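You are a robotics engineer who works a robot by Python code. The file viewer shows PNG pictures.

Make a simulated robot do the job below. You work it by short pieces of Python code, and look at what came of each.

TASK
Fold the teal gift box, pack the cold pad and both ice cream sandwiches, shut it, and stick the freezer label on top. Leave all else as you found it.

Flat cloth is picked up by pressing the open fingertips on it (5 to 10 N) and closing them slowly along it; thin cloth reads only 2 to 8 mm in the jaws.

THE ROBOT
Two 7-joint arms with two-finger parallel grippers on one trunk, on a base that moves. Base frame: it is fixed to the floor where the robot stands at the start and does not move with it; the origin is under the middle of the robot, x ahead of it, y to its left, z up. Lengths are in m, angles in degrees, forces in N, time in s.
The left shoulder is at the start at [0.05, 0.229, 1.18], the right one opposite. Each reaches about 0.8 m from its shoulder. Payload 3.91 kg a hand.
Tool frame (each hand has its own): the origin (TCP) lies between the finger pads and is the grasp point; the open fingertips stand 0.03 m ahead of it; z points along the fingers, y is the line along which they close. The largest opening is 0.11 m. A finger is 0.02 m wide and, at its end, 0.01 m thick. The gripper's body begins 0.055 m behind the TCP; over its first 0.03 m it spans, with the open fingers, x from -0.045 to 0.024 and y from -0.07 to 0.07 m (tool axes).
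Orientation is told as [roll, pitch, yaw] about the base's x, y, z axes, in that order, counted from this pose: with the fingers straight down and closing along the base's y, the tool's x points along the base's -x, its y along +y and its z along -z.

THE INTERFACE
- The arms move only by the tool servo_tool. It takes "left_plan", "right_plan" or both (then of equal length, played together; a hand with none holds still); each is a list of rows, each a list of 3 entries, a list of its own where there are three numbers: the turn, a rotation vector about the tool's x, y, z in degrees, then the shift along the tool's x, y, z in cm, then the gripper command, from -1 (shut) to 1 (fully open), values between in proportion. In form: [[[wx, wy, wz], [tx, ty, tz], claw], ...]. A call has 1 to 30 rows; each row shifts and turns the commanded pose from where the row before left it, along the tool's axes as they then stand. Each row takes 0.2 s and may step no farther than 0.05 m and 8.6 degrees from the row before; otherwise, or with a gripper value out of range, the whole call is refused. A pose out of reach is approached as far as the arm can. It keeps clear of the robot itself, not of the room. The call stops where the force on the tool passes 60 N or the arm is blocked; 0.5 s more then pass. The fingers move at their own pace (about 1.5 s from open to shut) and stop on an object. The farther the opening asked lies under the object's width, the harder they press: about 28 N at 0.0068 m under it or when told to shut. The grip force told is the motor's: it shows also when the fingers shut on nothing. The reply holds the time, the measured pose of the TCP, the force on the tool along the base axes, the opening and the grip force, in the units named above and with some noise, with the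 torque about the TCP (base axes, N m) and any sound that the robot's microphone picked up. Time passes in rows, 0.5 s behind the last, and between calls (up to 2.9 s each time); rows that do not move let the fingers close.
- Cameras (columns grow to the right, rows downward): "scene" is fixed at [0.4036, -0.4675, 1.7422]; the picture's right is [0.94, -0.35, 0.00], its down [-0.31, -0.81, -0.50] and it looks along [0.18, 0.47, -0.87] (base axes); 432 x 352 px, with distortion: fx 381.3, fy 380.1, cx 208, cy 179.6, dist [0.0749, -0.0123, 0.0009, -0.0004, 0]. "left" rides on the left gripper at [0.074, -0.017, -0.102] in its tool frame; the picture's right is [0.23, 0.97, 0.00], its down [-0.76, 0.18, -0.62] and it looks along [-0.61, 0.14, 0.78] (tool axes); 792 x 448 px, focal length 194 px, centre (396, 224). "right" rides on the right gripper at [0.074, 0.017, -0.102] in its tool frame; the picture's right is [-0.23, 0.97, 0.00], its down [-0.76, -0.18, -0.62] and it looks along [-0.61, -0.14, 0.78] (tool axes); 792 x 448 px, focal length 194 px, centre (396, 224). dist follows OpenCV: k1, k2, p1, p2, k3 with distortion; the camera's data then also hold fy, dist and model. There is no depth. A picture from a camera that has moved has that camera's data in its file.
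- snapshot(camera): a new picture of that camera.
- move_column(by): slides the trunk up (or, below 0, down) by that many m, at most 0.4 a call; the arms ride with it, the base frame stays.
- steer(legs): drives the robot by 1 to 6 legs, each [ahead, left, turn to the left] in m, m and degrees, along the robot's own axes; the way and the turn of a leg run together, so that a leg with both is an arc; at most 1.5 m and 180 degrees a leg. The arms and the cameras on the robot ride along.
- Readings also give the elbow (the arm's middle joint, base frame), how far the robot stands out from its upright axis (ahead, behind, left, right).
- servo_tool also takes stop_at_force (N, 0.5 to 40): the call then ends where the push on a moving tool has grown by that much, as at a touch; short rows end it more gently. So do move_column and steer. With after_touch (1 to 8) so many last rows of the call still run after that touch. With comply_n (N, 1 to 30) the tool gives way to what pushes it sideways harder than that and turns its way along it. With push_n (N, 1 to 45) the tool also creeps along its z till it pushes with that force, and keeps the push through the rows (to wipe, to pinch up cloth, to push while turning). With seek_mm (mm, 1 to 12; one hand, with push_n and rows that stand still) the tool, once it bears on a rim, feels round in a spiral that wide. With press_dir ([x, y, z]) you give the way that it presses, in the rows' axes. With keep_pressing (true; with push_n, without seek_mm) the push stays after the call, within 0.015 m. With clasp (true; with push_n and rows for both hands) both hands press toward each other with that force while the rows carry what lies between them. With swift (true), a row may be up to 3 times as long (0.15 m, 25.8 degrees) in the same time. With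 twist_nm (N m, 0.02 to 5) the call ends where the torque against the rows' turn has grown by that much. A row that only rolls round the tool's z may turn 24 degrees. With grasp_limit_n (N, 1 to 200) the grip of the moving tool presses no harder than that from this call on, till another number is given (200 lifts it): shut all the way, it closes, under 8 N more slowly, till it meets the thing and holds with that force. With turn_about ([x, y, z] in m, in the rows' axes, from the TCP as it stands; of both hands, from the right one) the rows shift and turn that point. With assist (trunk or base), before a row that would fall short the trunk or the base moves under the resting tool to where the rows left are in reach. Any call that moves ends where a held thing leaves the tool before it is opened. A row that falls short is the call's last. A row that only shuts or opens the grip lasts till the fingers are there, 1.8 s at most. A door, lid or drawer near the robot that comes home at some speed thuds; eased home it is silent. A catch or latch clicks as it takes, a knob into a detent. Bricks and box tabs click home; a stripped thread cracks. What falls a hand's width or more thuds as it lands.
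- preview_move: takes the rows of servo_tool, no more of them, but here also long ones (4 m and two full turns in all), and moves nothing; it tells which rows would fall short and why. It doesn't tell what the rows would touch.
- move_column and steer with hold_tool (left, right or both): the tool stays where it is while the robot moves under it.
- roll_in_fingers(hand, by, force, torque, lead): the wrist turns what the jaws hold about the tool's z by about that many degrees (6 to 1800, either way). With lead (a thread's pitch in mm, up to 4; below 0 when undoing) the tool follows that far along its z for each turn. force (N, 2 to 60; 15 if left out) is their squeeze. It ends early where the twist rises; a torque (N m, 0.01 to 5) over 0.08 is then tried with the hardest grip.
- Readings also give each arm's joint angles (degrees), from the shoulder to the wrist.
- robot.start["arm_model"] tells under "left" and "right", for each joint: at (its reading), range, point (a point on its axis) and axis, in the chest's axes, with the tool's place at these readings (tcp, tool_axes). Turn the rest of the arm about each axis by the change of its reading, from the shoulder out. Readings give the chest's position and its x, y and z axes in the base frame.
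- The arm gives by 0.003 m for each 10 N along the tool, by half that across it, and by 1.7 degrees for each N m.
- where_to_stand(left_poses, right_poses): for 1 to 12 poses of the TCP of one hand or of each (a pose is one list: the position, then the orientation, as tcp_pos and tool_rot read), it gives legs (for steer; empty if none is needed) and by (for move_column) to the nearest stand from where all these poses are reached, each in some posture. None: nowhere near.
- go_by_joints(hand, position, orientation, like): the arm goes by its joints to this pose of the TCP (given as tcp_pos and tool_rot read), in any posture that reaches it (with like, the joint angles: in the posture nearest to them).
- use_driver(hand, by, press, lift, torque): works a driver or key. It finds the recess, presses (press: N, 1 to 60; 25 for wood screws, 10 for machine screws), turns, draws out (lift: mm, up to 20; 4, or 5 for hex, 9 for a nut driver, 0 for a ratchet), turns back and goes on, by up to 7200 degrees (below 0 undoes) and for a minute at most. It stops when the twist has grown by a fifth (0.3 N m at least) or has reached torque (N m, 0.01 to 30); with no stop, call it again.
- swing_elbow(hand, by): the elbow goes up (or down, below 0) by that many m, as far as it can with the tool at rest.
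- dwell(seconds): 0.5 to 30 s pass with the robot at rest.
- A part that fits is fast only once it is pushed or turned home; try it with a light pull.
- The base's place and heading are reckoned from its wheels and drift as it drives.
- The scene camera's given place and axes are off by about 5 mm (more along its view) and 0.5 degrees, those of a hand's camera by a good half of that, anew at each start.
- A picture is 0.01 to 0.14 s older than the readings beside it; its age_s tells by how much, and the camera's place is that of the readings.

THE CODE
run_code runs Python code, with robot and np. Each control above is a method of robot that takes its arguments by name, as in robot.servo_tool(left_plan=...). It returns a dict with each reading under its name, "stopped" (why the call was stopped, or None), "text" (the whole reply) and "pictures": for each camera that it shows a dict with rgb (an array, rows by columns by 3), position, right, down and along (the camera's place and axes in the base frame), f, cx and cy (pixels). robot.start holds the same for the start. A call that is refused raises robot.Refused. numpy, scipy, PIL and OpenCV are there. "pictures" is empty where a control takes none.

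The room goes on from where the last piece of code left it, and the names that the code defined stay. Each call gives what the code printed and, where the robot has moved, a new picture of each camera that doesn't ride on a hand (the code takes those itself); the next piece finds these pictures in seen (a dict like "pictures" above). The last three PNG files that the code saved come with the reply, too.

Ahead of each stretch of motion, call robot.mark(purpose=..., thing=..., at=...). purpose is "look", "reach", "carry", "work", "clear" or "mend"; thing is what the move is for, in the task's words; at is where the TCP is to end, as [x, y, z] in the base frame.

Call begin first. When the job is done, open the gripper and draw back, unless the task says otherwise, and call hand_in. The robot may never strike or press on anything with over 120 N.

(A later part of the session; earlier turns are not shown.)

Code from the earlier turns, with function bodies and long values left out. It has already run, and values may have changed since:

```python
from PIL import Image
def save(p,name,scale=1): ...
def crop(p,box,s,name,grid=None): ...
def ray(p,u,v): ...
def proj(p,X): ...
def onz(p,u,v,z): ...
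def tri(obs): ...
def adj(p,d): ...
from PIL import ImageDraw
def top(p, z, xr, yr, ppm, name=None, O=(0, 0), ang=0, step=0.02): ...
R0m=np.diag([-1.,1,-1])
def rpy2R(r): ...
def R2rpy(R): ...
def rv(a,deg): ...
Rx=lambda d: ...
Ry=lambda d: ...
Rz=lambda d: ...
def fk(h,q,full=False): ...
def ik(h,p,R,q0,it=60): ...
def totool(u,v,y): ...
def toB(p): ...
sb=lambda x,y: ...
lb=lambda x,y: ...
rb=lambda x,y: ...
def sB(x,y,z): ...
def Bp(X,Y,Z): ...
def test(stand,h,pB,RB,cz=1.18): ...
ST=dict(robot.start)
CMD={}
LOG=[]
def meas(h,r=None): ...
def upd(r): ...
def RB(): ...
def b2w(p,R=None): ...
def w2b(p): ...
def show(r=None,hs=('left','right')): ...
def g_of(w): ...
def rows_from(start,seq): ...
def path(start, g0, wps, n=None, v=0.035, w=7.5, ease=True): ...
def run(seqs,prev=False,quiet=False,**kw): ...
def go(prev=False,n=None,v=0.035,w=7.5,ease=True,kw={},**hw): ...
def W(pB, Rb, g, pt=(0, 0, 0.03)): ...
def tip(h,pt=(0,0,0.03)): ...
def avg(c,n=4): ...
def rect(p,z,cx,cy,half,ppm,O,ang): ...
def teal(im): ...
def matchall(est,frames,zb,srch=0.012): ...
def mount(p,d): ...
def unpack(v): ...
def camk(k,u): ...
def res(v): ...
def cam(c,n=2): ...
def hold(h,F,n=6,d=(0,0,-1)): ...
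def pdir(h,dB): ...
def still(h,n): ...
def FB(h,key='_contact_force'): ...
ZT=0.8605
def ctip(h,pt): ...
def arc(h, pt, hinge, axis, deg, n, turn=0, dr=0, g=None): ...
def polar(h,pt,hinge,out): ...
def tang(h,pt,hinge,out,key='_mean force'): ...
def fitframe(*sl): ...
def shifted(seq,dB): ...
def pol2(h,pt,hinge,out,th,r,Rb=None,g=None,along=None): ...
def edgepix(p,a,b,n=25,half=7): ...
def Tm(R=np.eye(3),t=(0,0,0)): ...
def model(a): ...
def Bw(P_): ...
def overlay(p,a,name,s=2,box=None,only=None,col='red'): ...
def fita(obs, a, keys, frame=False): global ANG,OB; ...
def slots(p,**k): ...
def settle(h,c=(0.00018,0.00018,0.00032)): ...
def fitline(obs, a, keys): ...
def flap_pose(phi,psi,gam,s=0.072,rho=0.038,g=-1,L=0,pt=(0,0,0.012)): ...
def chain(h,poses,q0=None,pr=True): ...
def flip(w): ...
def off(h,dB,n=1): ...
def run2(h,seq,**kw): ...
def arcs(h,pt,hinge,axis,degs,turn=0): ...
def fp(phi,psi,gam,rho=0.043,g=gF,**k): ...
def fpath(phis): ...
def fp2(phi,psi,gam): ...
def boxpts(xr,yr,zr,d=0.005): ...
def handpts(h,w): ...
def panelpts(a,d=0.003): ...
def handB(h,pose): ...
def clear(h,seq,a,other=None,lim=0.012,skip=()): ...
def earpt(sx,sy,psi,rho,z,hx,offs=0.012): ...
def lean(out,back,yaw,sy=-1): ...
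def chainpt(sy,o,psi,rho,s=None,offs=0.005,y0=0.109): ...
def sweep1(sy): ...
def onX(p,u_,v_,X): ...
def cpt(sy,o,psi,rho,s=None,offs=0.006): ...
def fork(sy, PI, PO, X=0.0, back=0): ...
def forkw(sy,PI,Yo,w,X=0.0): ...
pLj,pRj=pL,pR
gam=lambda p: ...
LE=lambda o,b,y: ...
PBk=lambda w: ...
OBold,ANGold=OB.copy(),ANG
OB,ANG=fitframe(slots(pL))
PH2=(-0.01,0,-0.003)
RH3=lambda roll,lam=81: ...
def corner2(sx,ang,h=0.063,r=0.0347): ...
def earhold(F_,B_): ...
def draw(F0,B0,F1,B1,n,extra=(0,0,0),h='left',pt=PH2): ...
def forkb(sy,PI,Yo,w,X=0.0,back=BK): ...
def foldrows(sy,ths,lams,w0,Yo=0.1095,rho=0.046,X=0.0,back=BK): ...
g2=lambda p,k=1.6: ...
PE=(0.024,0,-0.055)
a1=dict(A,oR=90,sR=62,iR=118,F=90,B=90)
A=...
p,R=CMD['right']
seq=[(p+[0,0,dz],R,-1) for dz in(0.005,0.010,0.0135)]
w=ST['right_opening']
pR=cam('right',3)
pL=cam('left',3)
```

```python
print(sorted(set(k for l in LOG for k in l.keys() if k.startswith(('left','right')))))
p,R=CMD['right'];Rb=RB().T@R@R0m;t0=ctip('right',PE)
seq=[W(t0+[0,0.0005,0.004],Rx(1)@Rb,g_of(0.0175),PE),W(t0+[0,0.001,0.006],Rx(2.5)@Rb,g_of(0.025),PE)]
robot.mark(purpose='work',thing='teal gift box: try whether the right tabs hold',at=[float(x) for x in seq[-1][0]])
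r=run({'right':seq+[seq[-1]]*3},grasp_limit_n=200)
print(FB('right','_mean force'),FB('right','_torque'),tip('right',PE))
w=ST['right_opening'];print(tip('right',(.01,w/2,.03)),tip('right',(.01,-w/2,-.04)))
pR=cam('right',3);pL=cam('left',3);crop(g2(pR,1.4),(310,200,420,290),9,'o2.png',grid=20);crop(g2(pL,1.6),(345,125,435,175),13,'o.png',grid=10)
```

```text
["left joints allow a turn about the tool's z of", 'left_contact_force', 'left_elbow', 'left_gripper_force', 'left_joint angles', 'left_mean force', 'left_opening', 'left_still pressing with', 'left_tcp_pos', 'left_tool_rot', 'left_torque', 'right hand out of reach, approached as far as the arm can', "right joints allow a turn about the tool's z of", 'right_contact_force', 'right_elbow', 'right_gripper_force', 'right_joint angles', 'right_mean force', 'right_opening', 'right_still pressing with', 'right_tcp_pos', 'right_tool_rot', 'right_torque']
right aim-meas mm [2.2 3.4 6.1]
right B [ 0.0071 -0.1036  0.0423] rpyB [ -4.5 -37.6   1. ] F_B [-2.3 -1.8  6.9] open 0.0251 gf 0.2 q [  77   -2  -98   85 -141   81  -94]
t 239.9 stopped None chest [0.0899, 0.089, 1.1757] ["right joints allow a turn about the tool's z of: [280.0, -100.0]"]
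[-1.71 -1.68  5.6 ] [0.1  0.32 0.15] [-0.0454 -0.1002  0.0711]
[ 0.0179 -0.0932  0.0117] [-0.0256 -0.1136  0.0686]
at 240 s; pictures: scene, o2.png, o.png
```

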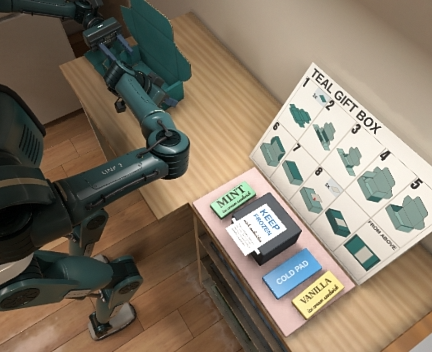

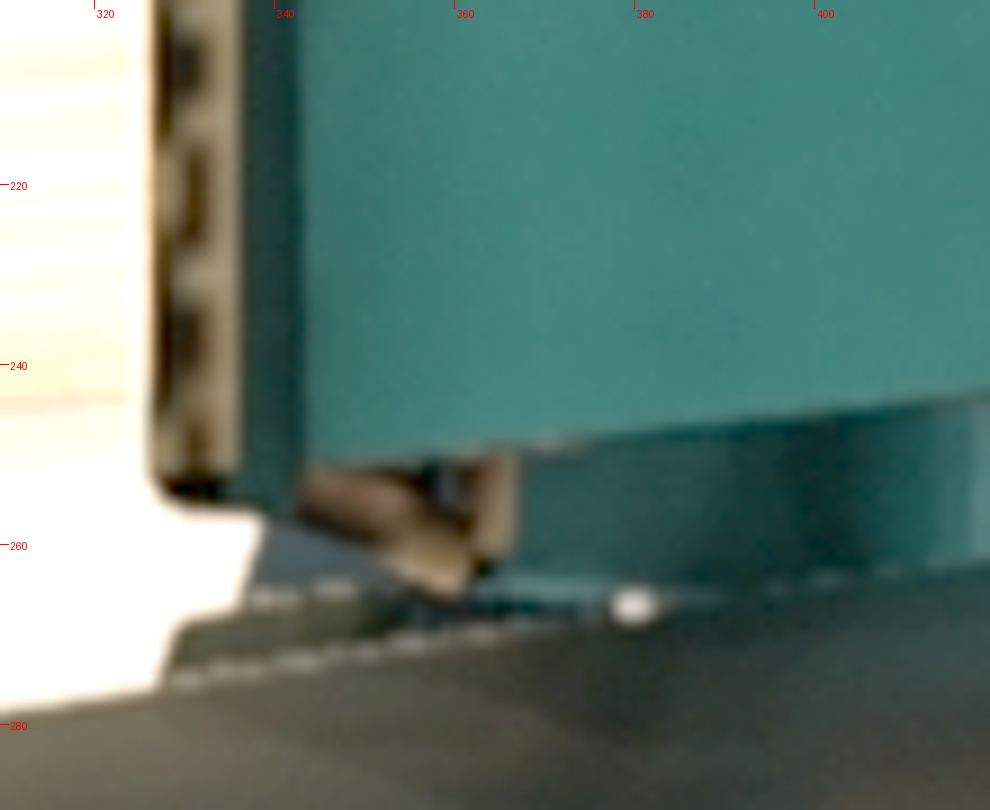

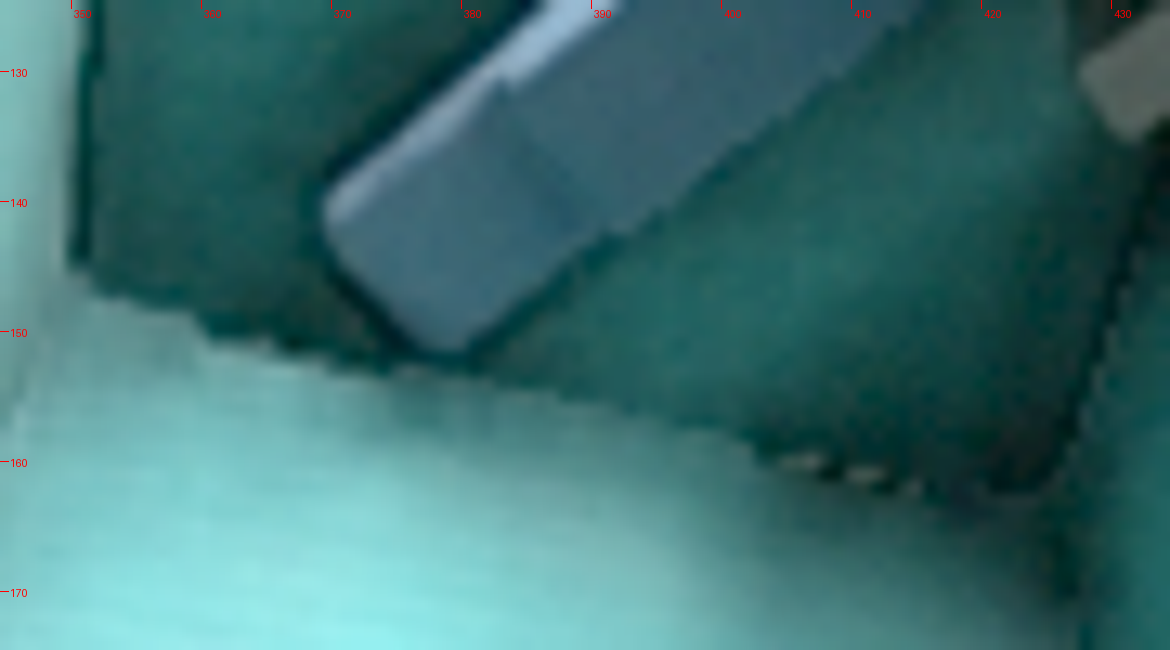

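```python
im=top(g2(pLj,1.3),ZT+0.002,(-0.075,0.075),(0.085,0.125),8000,None,OBold,ANGold,step=0.005);im=im.rotate(90,expand=True);im.save('o.png')
im=top(g2(pLj,1.3),ZT+0.002,(-0.07,-0.01),(0.16,0.26),9000,None,OBold,ANGold,step=0.005);im.save('o2.png')
print(w2b(pLj['position']))
```

```text
[-0.0944  0.0244  0.1229]
at 240 s; pictures: o.png, o2.png
```

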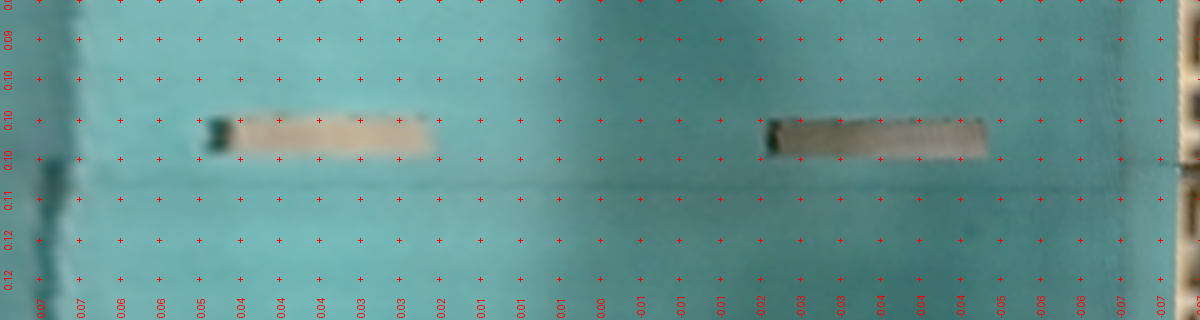

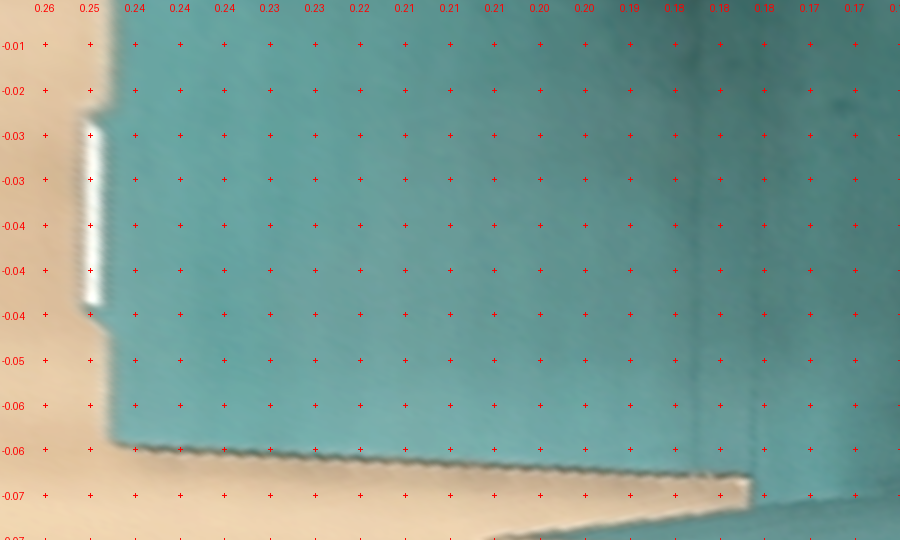

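```python
settle('right');p,R=CMD['right'];Rb=RB().T@R@R0m;t0=ctip('right',PE);print(t0)
t1=np.array([t0[0],-0.1005,0.0745])
seq=[W(t1,Rb,g_of(0.025),PE),W(t1,Rx(-1)@Rb,g_of(0.017),PE),W(t1,Rx(-2)@Rb,-1,PE)]
robot.mark(purpose='work',thing='teal gift box: press the right inner wall out and its top down',at=[float(x) for x in seq[-1][0]])
r=run({'right':seq+[seq[-1]]*5},grasp_limit_n=14)
def thick():
    w=ST['right_opening'];a,b=tip('right',(.01,w/2,.03)),tip('right',(.01,-w/2,-.04));print('I',a,'O',b,'thick',round(1000*(a[1]-b[1]),1),'PE',tip('right',PE),FB('right'),FB('right','_torque'))
thick()
pR=cam('right',3);pL=cam('left',3);crop(g2(pR,1.4),(310,200,420,290),9,'o2.png',grid=20);crop(g2(pL,1.6),(345,125,435,175),13,'o.png',grid=10)
```

```text
[-0.0444 -0.1     0.0691]
right aim-meas mm [ 2.8 -2.7 -1.2]
right B [ 0.0053 -0.1022  0.047 ] rpyB [ -5.8 -37.9   2.5] F_B [0.7 1.6 2.6] open 0.0123 gf 12.1 q [  77   -2  -98   85 -141   82  -94]
t 241.6 stopped None chest [0.0901, 0.0894, 1.1757] ["right joints allow a turn about the tool's z of: [280.0, -100.0]"]
I [ 0.016  -0.0986  0.0168] O [-0.0273 -0.1057  0.0727] thick 7.1 PE [-0.0474 -0.0989  0.0754] [0.69 1.56 2.6 ] [0.57 0.12 0.36]
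at 242 s; pictures: scene, o2.png, o.png
```

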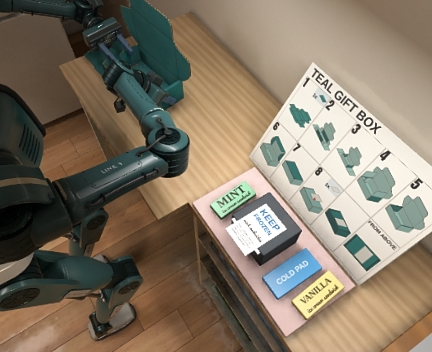

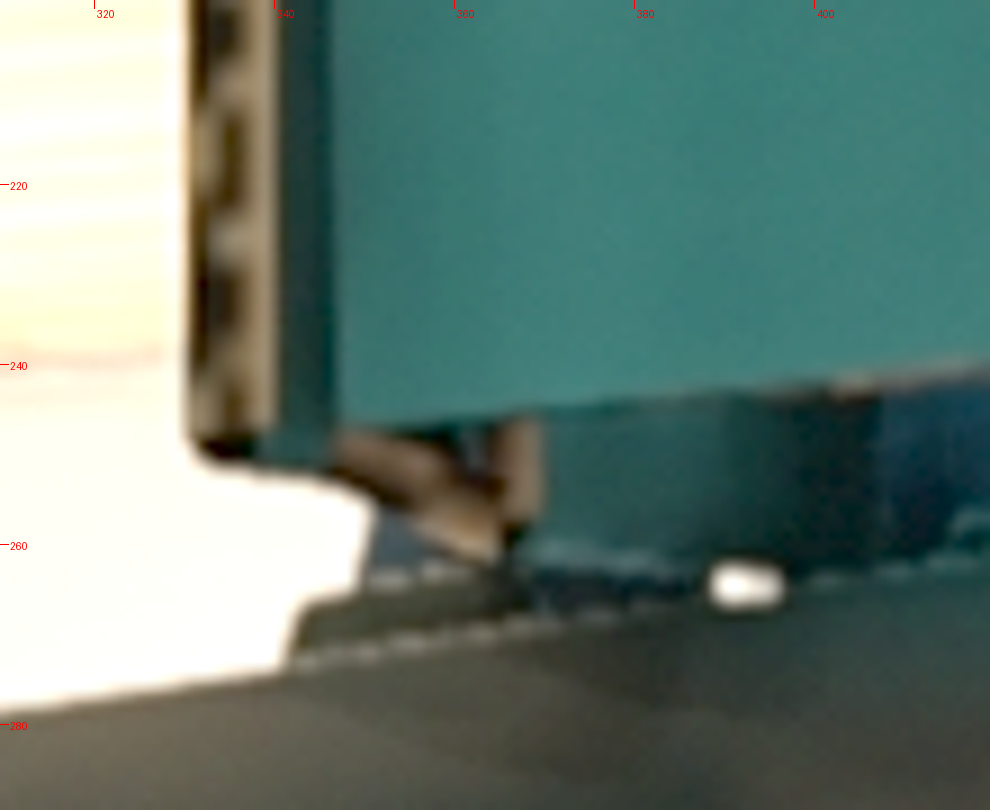

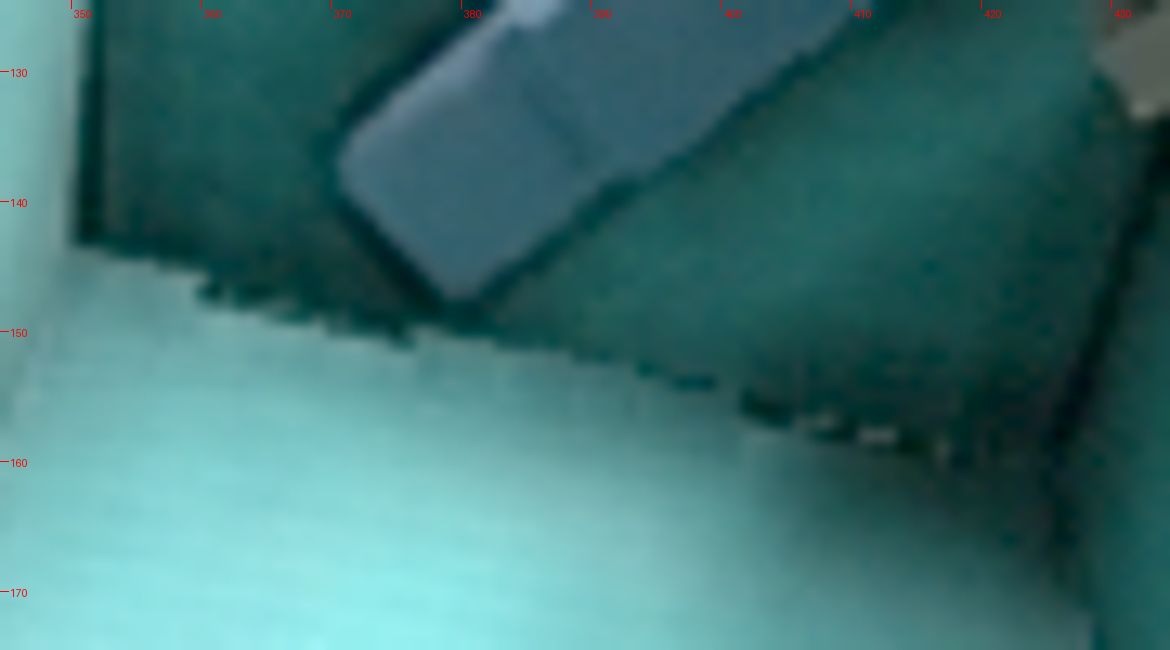

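```python
CMD['right']=meas('right')
r=run2('right',still('right',9),push_n=26,press_dir=pdir('right',(0,0,-1)),grasp_limit_n=8)
thick()
pR=cam('right',3);pL=cam('left',3);crop(g2(pR,1.4),(310,200,420,290),9,'o2.png',grid=20);crop(g2(pL,1.6),(345,125,435,175),13,'o.png',grid=10)
```

```text
right aim-meas mm [0.3 1.9 5.4]
right B [ 0.005  -0.1041  0.0416] rpyB [ -5.6 -37.7   2.5] F_B [-1.5 -3.3 25.5] open 0.013 gf 8.1 q [  77   -2  -98   84 -141   81  -94]
t 243.6 stopped None chest [0.0893, 0.0878, 1.1757] ["right joints allow a turn about the tool's z of: [280.0, -100.0]"]
I [ 0.0156 -0.1001  0.0114] O [-0.0275 -0.1081  0.0675] thick 8.0 PE [-0.0476 -0.101   0.0702] [-1.55 -3.27 25.5 ] [0.6  0.71 0.47]
at 244 s; pictures: scene, o2.png, o.png
```

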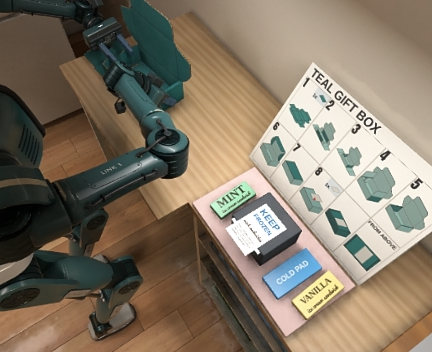

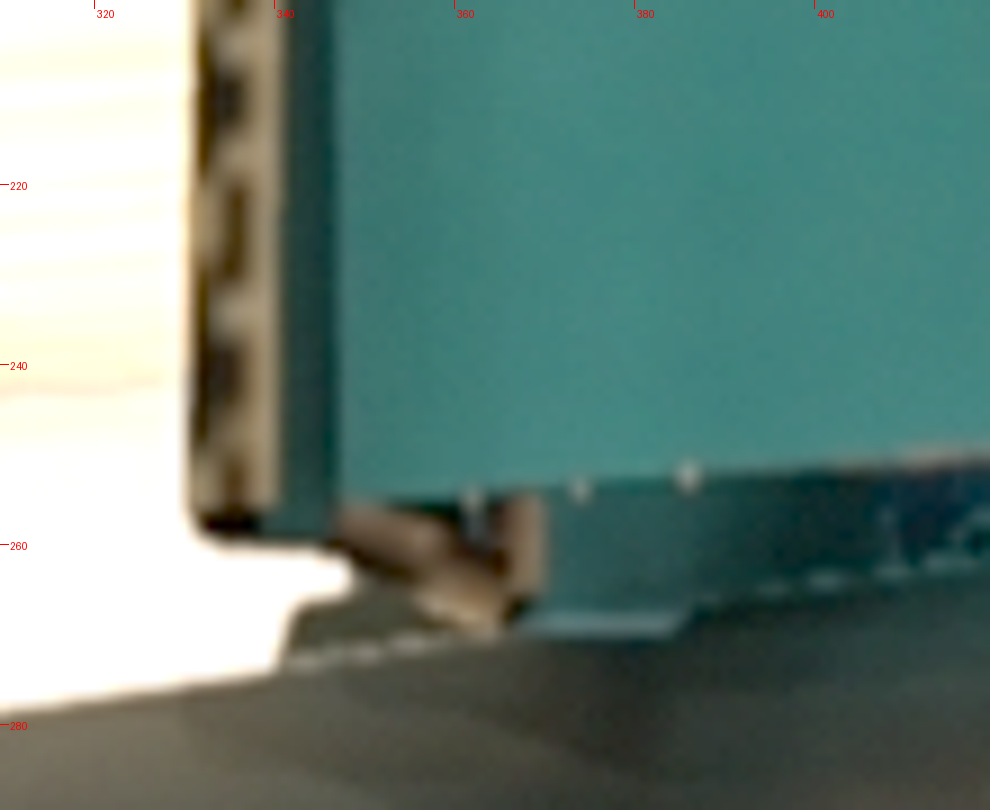

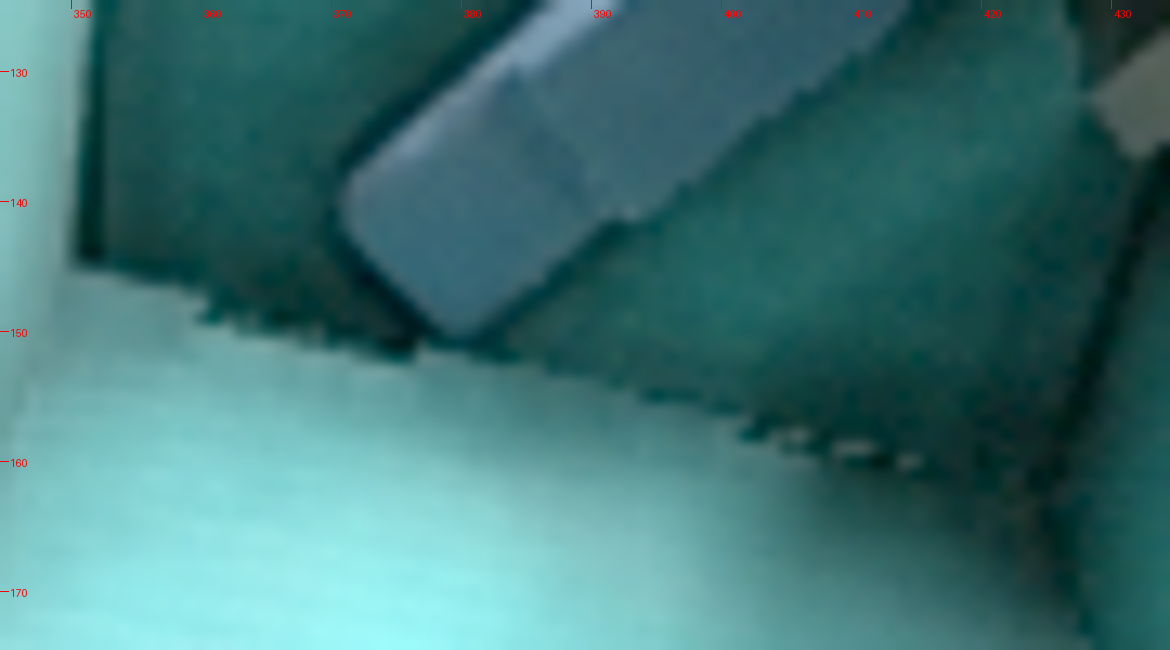

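```python
p,R=CMD['right'];Rb=RB().T@R@R0m;POw=lambda w:(0.01,-w/2,-0.04)
o0=tip('right',POw(0.013));dz=ctip('right',PE)[2]-tip('right',PE)[2];print(o0,dz)
oc=ctip('right',POw(0.013));oc[2]+=-dz+0.0025
seq=[W(oc,Rb,-1,POw(0.013)),W(oc,Rb,g_of(0.0195),POw(0.0195))]
r=run({'right':seq+[seq[-1]]*2},grasp_limit_n=200);thick()
r=run2('right',still('right',5),push_n=18,press_dir=pdir('right',(0,0,-1)));thick()
pR=cam('right',3);pL=cam('left',3);crop(g2(pR,1.4),(310,220,420,290),9,'o1.png',grid=20)
oc=ctip('right',POw(0.0195));Rb=RB().T@CMD['right'][1]@R0m
for ws in([0.0165,0.0155,0.0145],[0.0135,0.0125,0.0115]):
    seq=[W(oc,Rb,g_of(w),POw(w+0.001)) for w in ws for _ in range(2)]
    r=run({'right':seq});thick()
    if 'click' in r['text'].lower(): break
pR=cam('right',3);pL=cam('left',3);crop(g2(pR,1.4),(310,220,420,290),9,'o2.png',grid=20);crop(g2(pL,1.6),(345,125,435,175),13,'o.png',grid=10)
```

```text
[-0.0275 -0.1081  0.0675] -0.00688258486301907
right aim-meas mm [0.3 1.2 2. ]
right B [ 0.0068 -0.1017  0.0418] rpyB [ -6.7 -37.5   2.5] F_B [-0.7 -2.9  9.8] open 0.0197 gf 0.5 q [  77   -3  -99   84 -140   82  -94]
t 244.5 stopped None chest [0.0904, 0.0896, 1.1756] ["right joints allow a turn about the tool's z of: [280.0, -100.0]"]
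I [ 0.0174 -0.0949  0.0112] O [-0.0258 -0.1082  0.0681] thick 13.3 PE [-0.0457 -0.0975  0.0705] [-0.68 -2.95  9.8 ] [0.12 0.48 0.23]
right aim-meas mm [1.9 1.4 3.9]
right B [ 0.0052 -0.1019  0.0399] rpyB [ -6.6 -37.    2.5] F_B [ 0.2 -4.3 18.3] open 0.0197 gf 0.0 q [  77   -3  -99   83 -140   82  -94]
t 245.7 stopped None chest [0.09, 0.0894, 1.1757] ["right joints allow a turn about the tool's z of: [280.0, -100.0]"]
I [ 0.0155 -0.0951  0.0092] O [-0.0271 -0.1085  0.0665] thick 13.4 PE [-0.0471 -0.0979  0.0691] [ 0.19 -4.34 18.3 ] [0.16 0.91 0.23]
right aim-meas mm [ 1.  -2.4 -6.8]
right B [ 0.0053 -0.1009  0.042 ] rpyB [ -6.7 -37.1   1.9] F_B [-1.3 -2.4 18.5] open 0.0163 gf 7.5 q [  77   -3  -99   83 -140   82  -94]
t 247.1 stopped None chest [0.0899, 0.0895, 1.1756] ["right joints allow a turn about the tool's z of: [280.0, -100.0]"]
I [ 0.0157 -0.0959  0.0114] O [-0.0271 -0.1054  0.0684] thick 9.5 PE [-0.047  -0.0962  0.0711] [-1.32 -2.39 18.5 ] [ 0.11  0.93 -0.11]
right aim-meas mm [ 0.2 -1.3 -6.3]
right B [ 0.0061 -0.1035  0.0417] rpyB [ -5.9 -37.    1.9] F_B [ 0.  -0.8 17.7] open 0.0138 gf 11.5 q [  77   -2  -98   84 -140   82  -94]
t 248.5 stopped None chest [0.0899, 0.0897, 1.1756] ["right joints allow a turn about the tool's z of: [280.0, -100.0]"]
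I [ 0.0163 -0.0994  0.0113] O [-0.0262 -0.1074  0.068 ] thick 8.0 PE [-0.0462 -0.0996  0.0709] [ 0.03 -0.76 17.7 ] [0.3  0.96 0.  ]
at 249 s; pictures: scene, o1.png, o2.png, o.png
```

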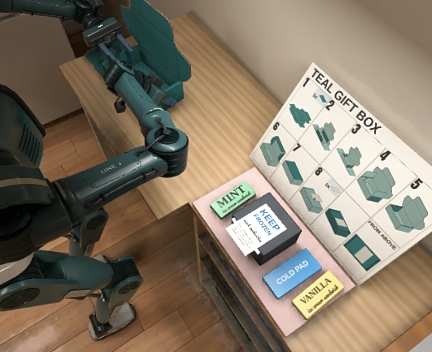

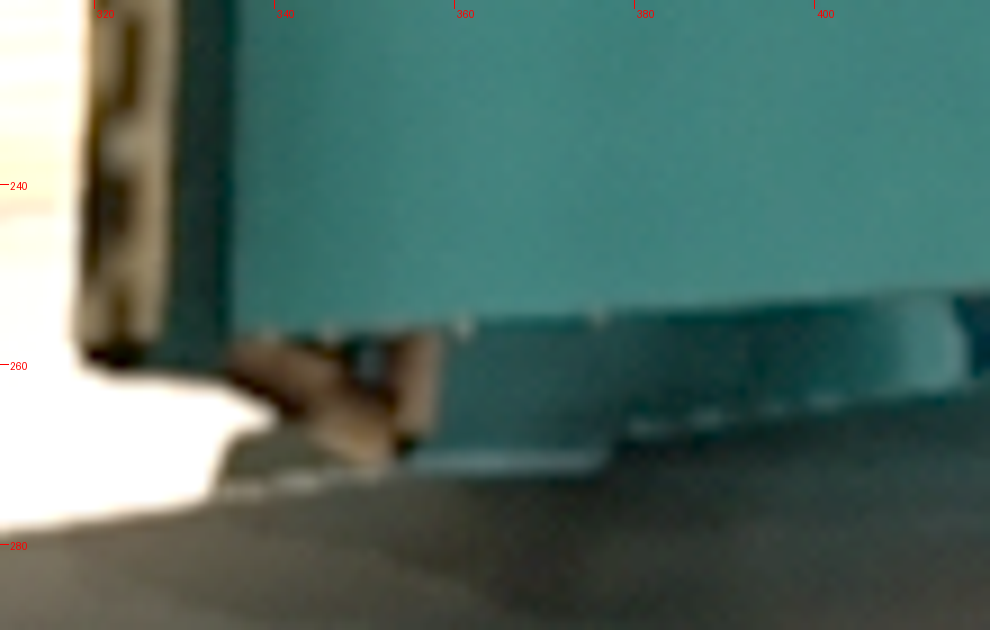

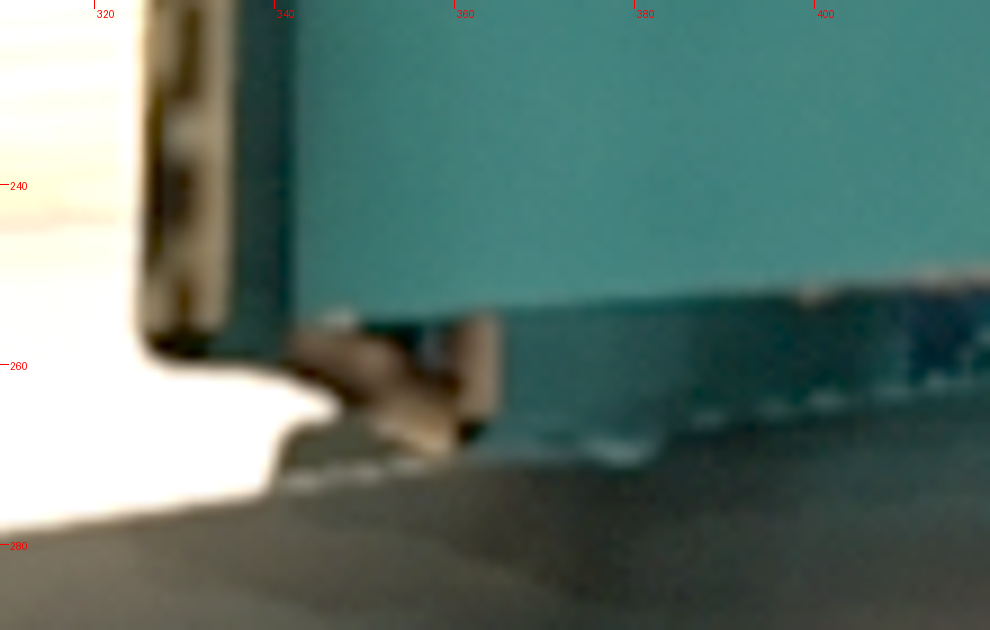

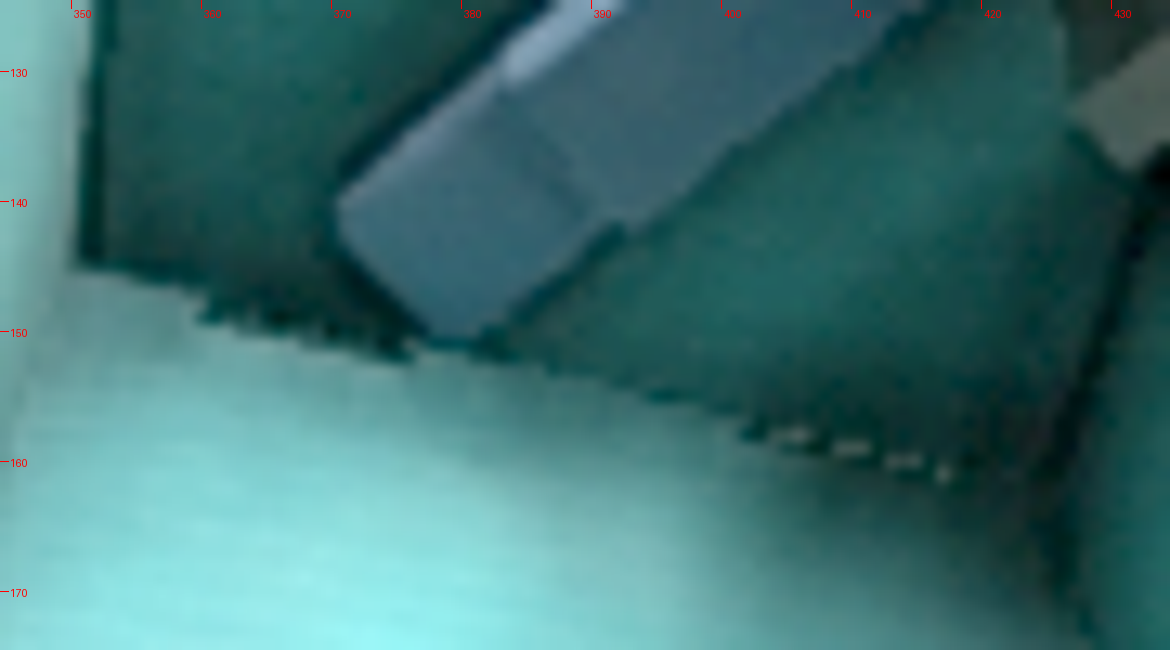

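```python
pL=cam('left',10)
def prof(p,xs,sy=-1,Y0=0.100,bins=np.arange(-3,2.6,0.2)):
    a,b=proj(p,Bw([[xs[0],sy*Y0,0.002],[xs[1],sy*Y0,0.002]]));a0,b0=proj(p,Bw([[-.06,sy*Y0,0.002],[.06,sy*Y0,0.002]]))
    t=(b0-a0)/np.linalg.norm(b0-a0);n=np.array([-t[1],t[0]]);n*=np.sign(n[1])
    V,U=np.mgrid[0:448,0:792];Q=np.stack([U+.5,V+.5],-1)-a0;s=Q@t;d=Q@n;s0,s1=sorted([(a-a0)@t,(b-a0)@t])
    m=(s>s0)&(s<s1)&(d>bins[0])&(d<bins[-1]);o=np.argsort(d[m]);return d[m][o],p['rgb'][m][o].astype(float)
im=Image.new('RGB',(1200,900),'white');d=ImageDraw.Draw(im)
for j,(nm,xs) in enumerate([('back tab',(.026,.043)),('middle',(-.015,.008)),('front tab',(-.043,-.026))]):
    dd,c=prof(pL,xs,bins=np.array([-4,3.]));y0=290+j*300
    for k,col in enumerate(['red','green','blue']):
        for x,v in zip(dd,c[:,k]): X_=600+x*140;Y_=y0-v*2.6;d.ellipse([X_-3,Y_-3,X_+3,Y_+3],fill=col)
    d.text((10,y0-280),nm,fill='black');d.line([(0,y0),(1200,y0)],fill='gray')
for x in range(-4,4): d.line([(600+x*140,0),(600+x*140,900)],fill='gray');d.text((604+x*140,2),str(x),fill='black')
im.save('o.png')
f=lambda Y,Z:proj(pL,Bw([[0.035,Y,Z]]))[0]
print(f(-.1,.002),f(-.101,.002)-f(-.1,.002),f(-.1,.003)-f(-.1,.002))
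im=Image.fromarray(g2(pL,1.7)['rgb']).crop((348,140,430,168));im.resize((82*15,28*15),Image.NEAREST).save('o2.png')
```

```text
[368.3578 151.6904] [ 0.0647 -0.2948] [ 0.0698 -0.5651]
at 249 s; pictures: o.png, o2.png
```

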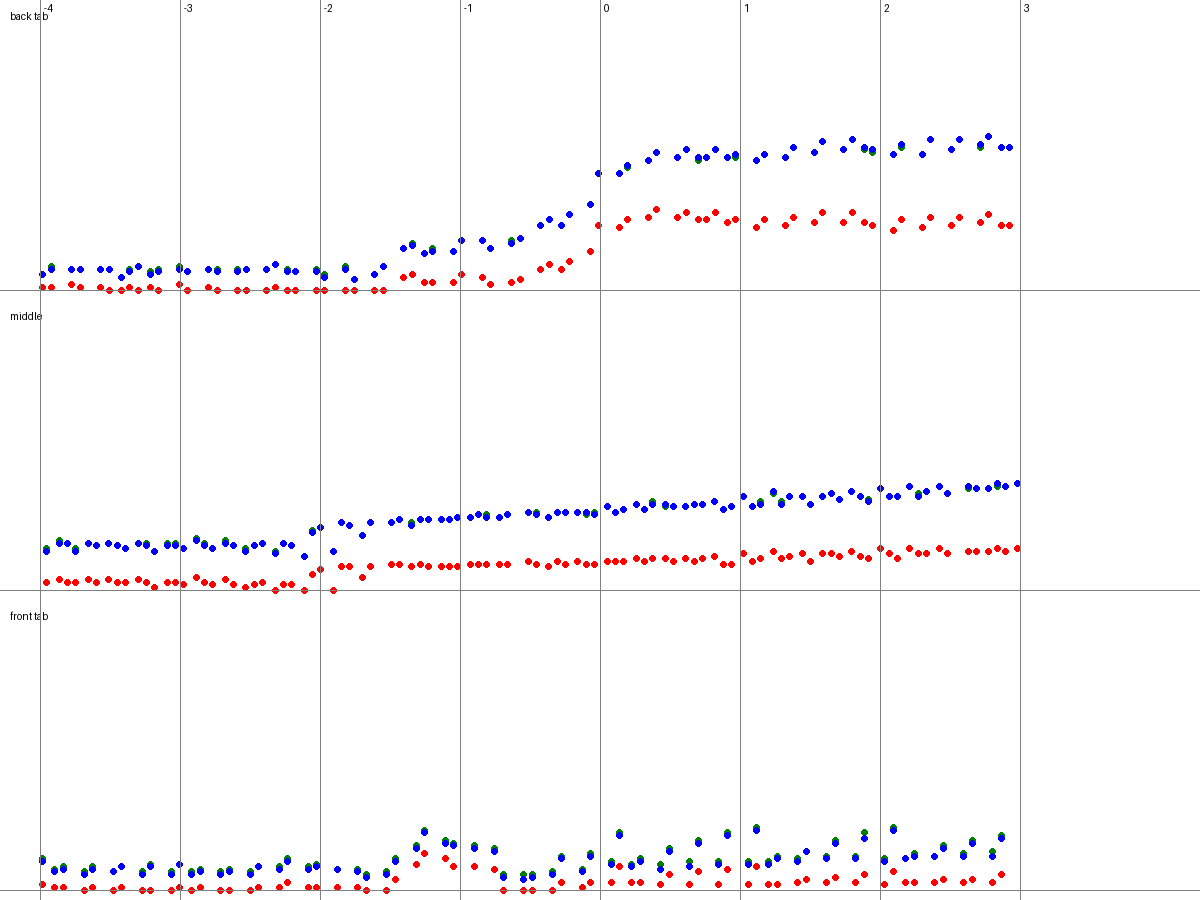

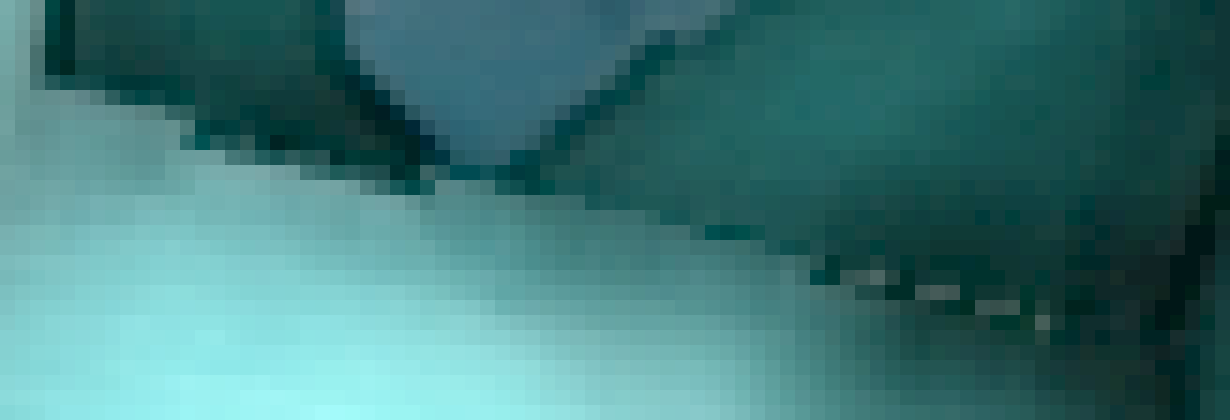

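```python
p,R=CMD['right'];Rb=RB().T@R@R0m;PIw=lambda w:(0.01,w/2,0.03)
i0=ctip('right',PIw(0.0138));print(i0)
seq=[W(i0+[0,0.001,0.005],Rx(1)@Rb,g_of(0.0138),PIw(0.0138)),W(i0+[0,0.001,0.008],Rx(3)@Rb,g_of(0.019),PIw(0.019)),W(i0+[0,0.001,0.008],Rx(4)@Rb,g_of(0.024),PIw(0.024))]
r=run({'right':seq});thick()
seq=[W(i0+[0,-dy,0.008],Rx(4)@Rb,g_of(0.024),PIw(0.024)) for dy in(0.0005,0.002,0.003,0.004,0.005)]
r=run({'right':seq},stop_at_force=7);thick();print(FB('left'))
pR=cam('right',3);pL=cam('left',3);crop(g2(pR,1.4),(310,200,420,290),9,'o2.png',grid=20);crop(g2(pL,1.6),(345,125,435,175),13,'o.png',grid=10)
```

```text
[ 0.0165 -0.1009  0.0049]
right aim-meas mm [ 1.5 -3.3 -1.3]
right B [ 0.0046 -0.1077  0.0444] rpyB [ -2.1 -37.7  -0.8] F_B [-0.1  3.7  5.1] open 0.0244 gf 0.0 q [  77    0  -98   87 -141   80  -92]
t 249.7 stopped None chest [0.0897, 0.0891, 1.1746] ["right joints allow a turn about the tool's z of: [280.0, -100.0]"]
I [ 0.0155 -0.0967  0.0142] O [-0.0281 -0.118   0.0703] thick 21.2 PE [-0.0479 -0.105   0.0732] [-0.12  3.68  5.1 ] [-0.04  0.22 -0.17]
right aim-meas mm [ 1.3 -6.2 -0.4]
right B [ 0.0049 -0.1108  0.0435] rpyB [ -1.3 -37.4  -0.5] F_B [-1.4  2.3  3.5] open 0.0244 gf 0.4 q [  77    1  -98   88 -141   79  -92]
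t 251.7 stopped stopped in row 5 (right hand): the force on the tool changed by as much as was asked; the commanded pose now lies on the row's line, as far along as the tool got chest [0.0924, 0.0889, 1.1755] ["right joints allow a turn about the tool's z of: [280.0, -110.0]", "stopped in row 5 (right hand): the force on the tool changed by as much as was asked; the commanded pose now lies on the row's line, as far along as the tool got"]
I [ 0.0154 -0.0993  0.0134] O [-0.0276 -0.1218  0.0694] thick 22.5 PE [-0.0476 -0.1091  0.0726] [-1.37  2.33  3.5 ] [ 0.07  0.22 -0.07]
[-0.36 -1.25  5.6 ]
at 252 s; pictures: scene, o2.png, o.png
```

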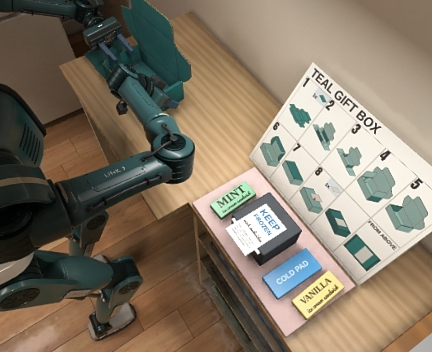

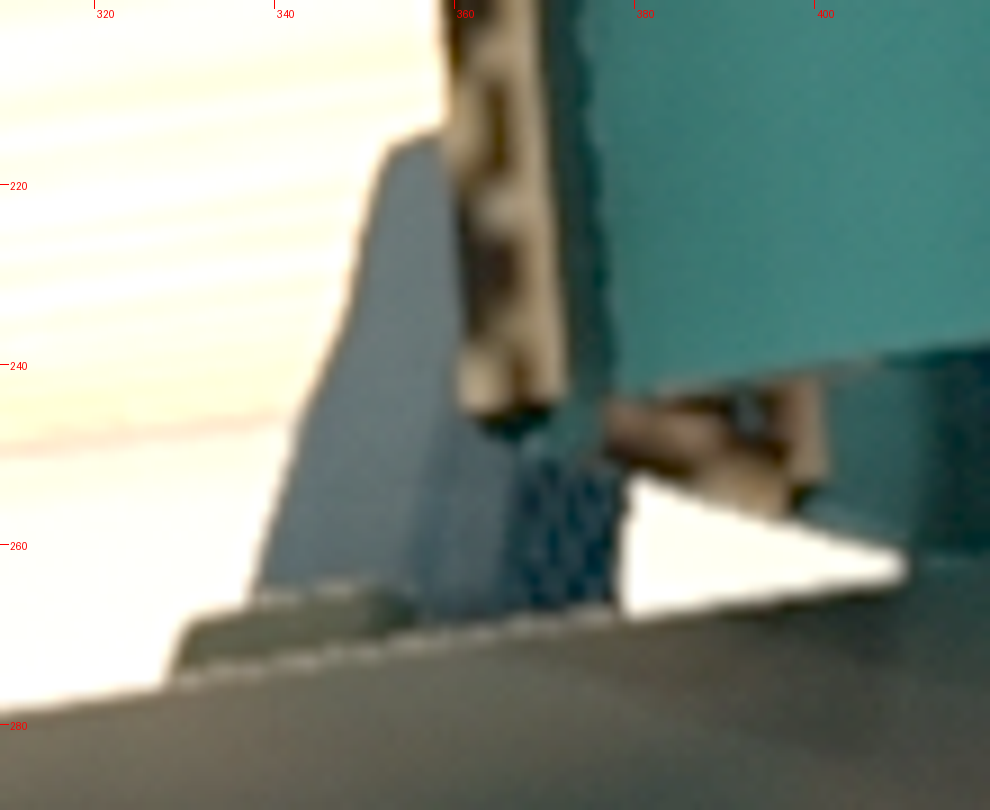

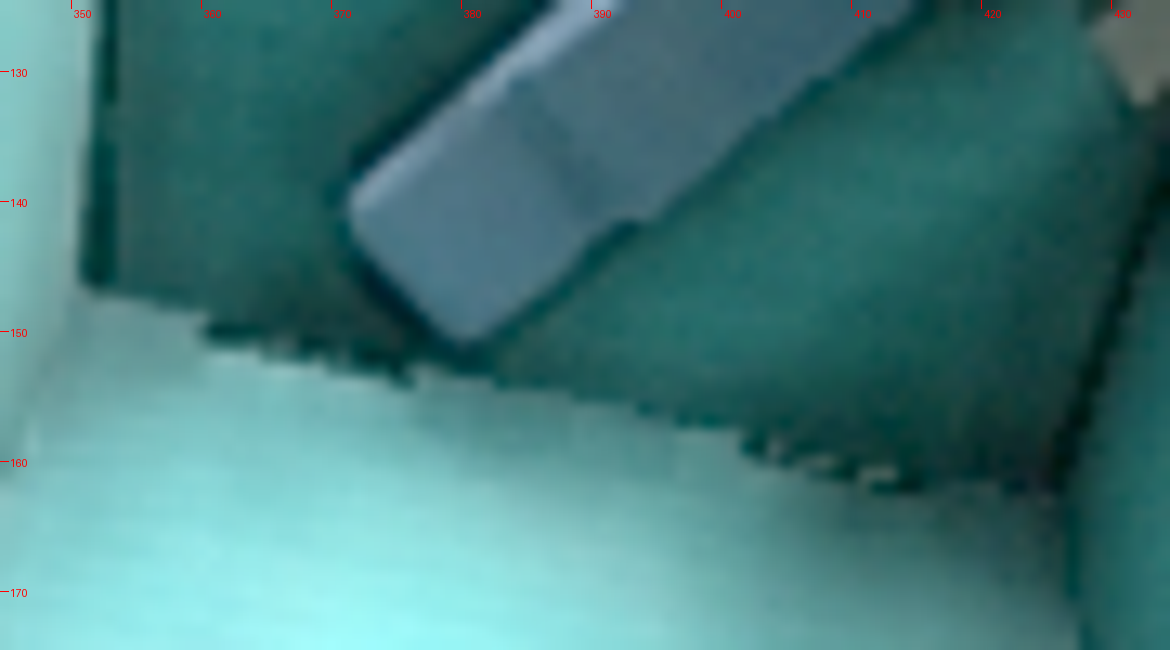

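```python
settle('left');hold('left',21,4);settle('left');print(tip('left',PH2),FB('left'))
settle('right')
r=run2('right',still('right',5),push_n=6.5,press_dir=pdir('right',(0,-1,0)));thick();print(FB('left'))
def profplot(p,name):
    im=Image.new('RGB',(1200,750),'white');d=ImageDraw.Draw(im)
    for j,(nm,xs) in enumerate([('back tab',(.027,.043)),('middle',(-.015,.008)),('front tab',(-.043,-.026))]):
        dd,c=prof(p,xs,bins=np.array([-4,4.]));y0=240+j*250
        for k,col in ((0,'red'),(1,'green')):
            for x,v in zip(dd,c[:,k]): X_=600+x*140;Y_=y0-v*3;d.ellipse([X_-3,Y_-3,X_+3,Y_+3],fill=col)
        d.text((10,y0-230),nm,fill='black');d.line([(0,y0),(1200,y0)],fill='gray')
    for x in range(-4,5): d.line([(600+x*140,0),(600+x*140,900)],fill='gray');d.text((604+x*140,2),str(x),fill='black')
    im.save(name)
pR=cam('right',3);pL=cam('left',10);profplot(pL,'o.png');crop(g2(pR,1.4),(330,200,440,290),9,'o2.png',grid=20);overlay(g2(pL,1.3),A,'o1.png',5,(260,60,520,280))
```

```text
left aim-meas mm [-0.1 -0.5 -0.1]
left B [0.0001 0.1138 0.0728] rpyB [-5.7 81.7 82.9] F_B [-2.   2.4 19.7] open 0.0483 gf 0.4 q [  56   66  -83   72   -7   75 -117]
t 252.6 stopped None chest [0.0899, 0.0884, 1.176] ["left joints allow a turn about the tool's z of: [60.0, -310.0]"]
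[0.0003 0.1182 0.0633] [-2.    2.35 19.7 ]
right aim-meas mm [ 0.3  0.3 -1.4]
right B [ 0.005  -0.111   0.0433] rpyB [ -1.7 -37.9  -0.8] F_B [2.5 6.9 4.4] open 0.0249 gf 2.2 q [  77    1  -98   88 -141   79  -92]
t 253.8 stopped None chest [0.09, 0.0889, 1.1758] ["right joints allow a turn about the tool's z of: [280.0, -110.0]"]
I [ 0.0159 -0.0996  0.0132] O [-0.0278 -0.1218  0.069 ] thick 22.2 PE [-0.0477 -0.1087  0.0719] [2.47 6.87 4.4 ] [ 0.04  0.31 -0.08]
[-2.61  1.3  20.5 ]
at 254 s; pictures: scene, o.png, o2.png, o1.png
```

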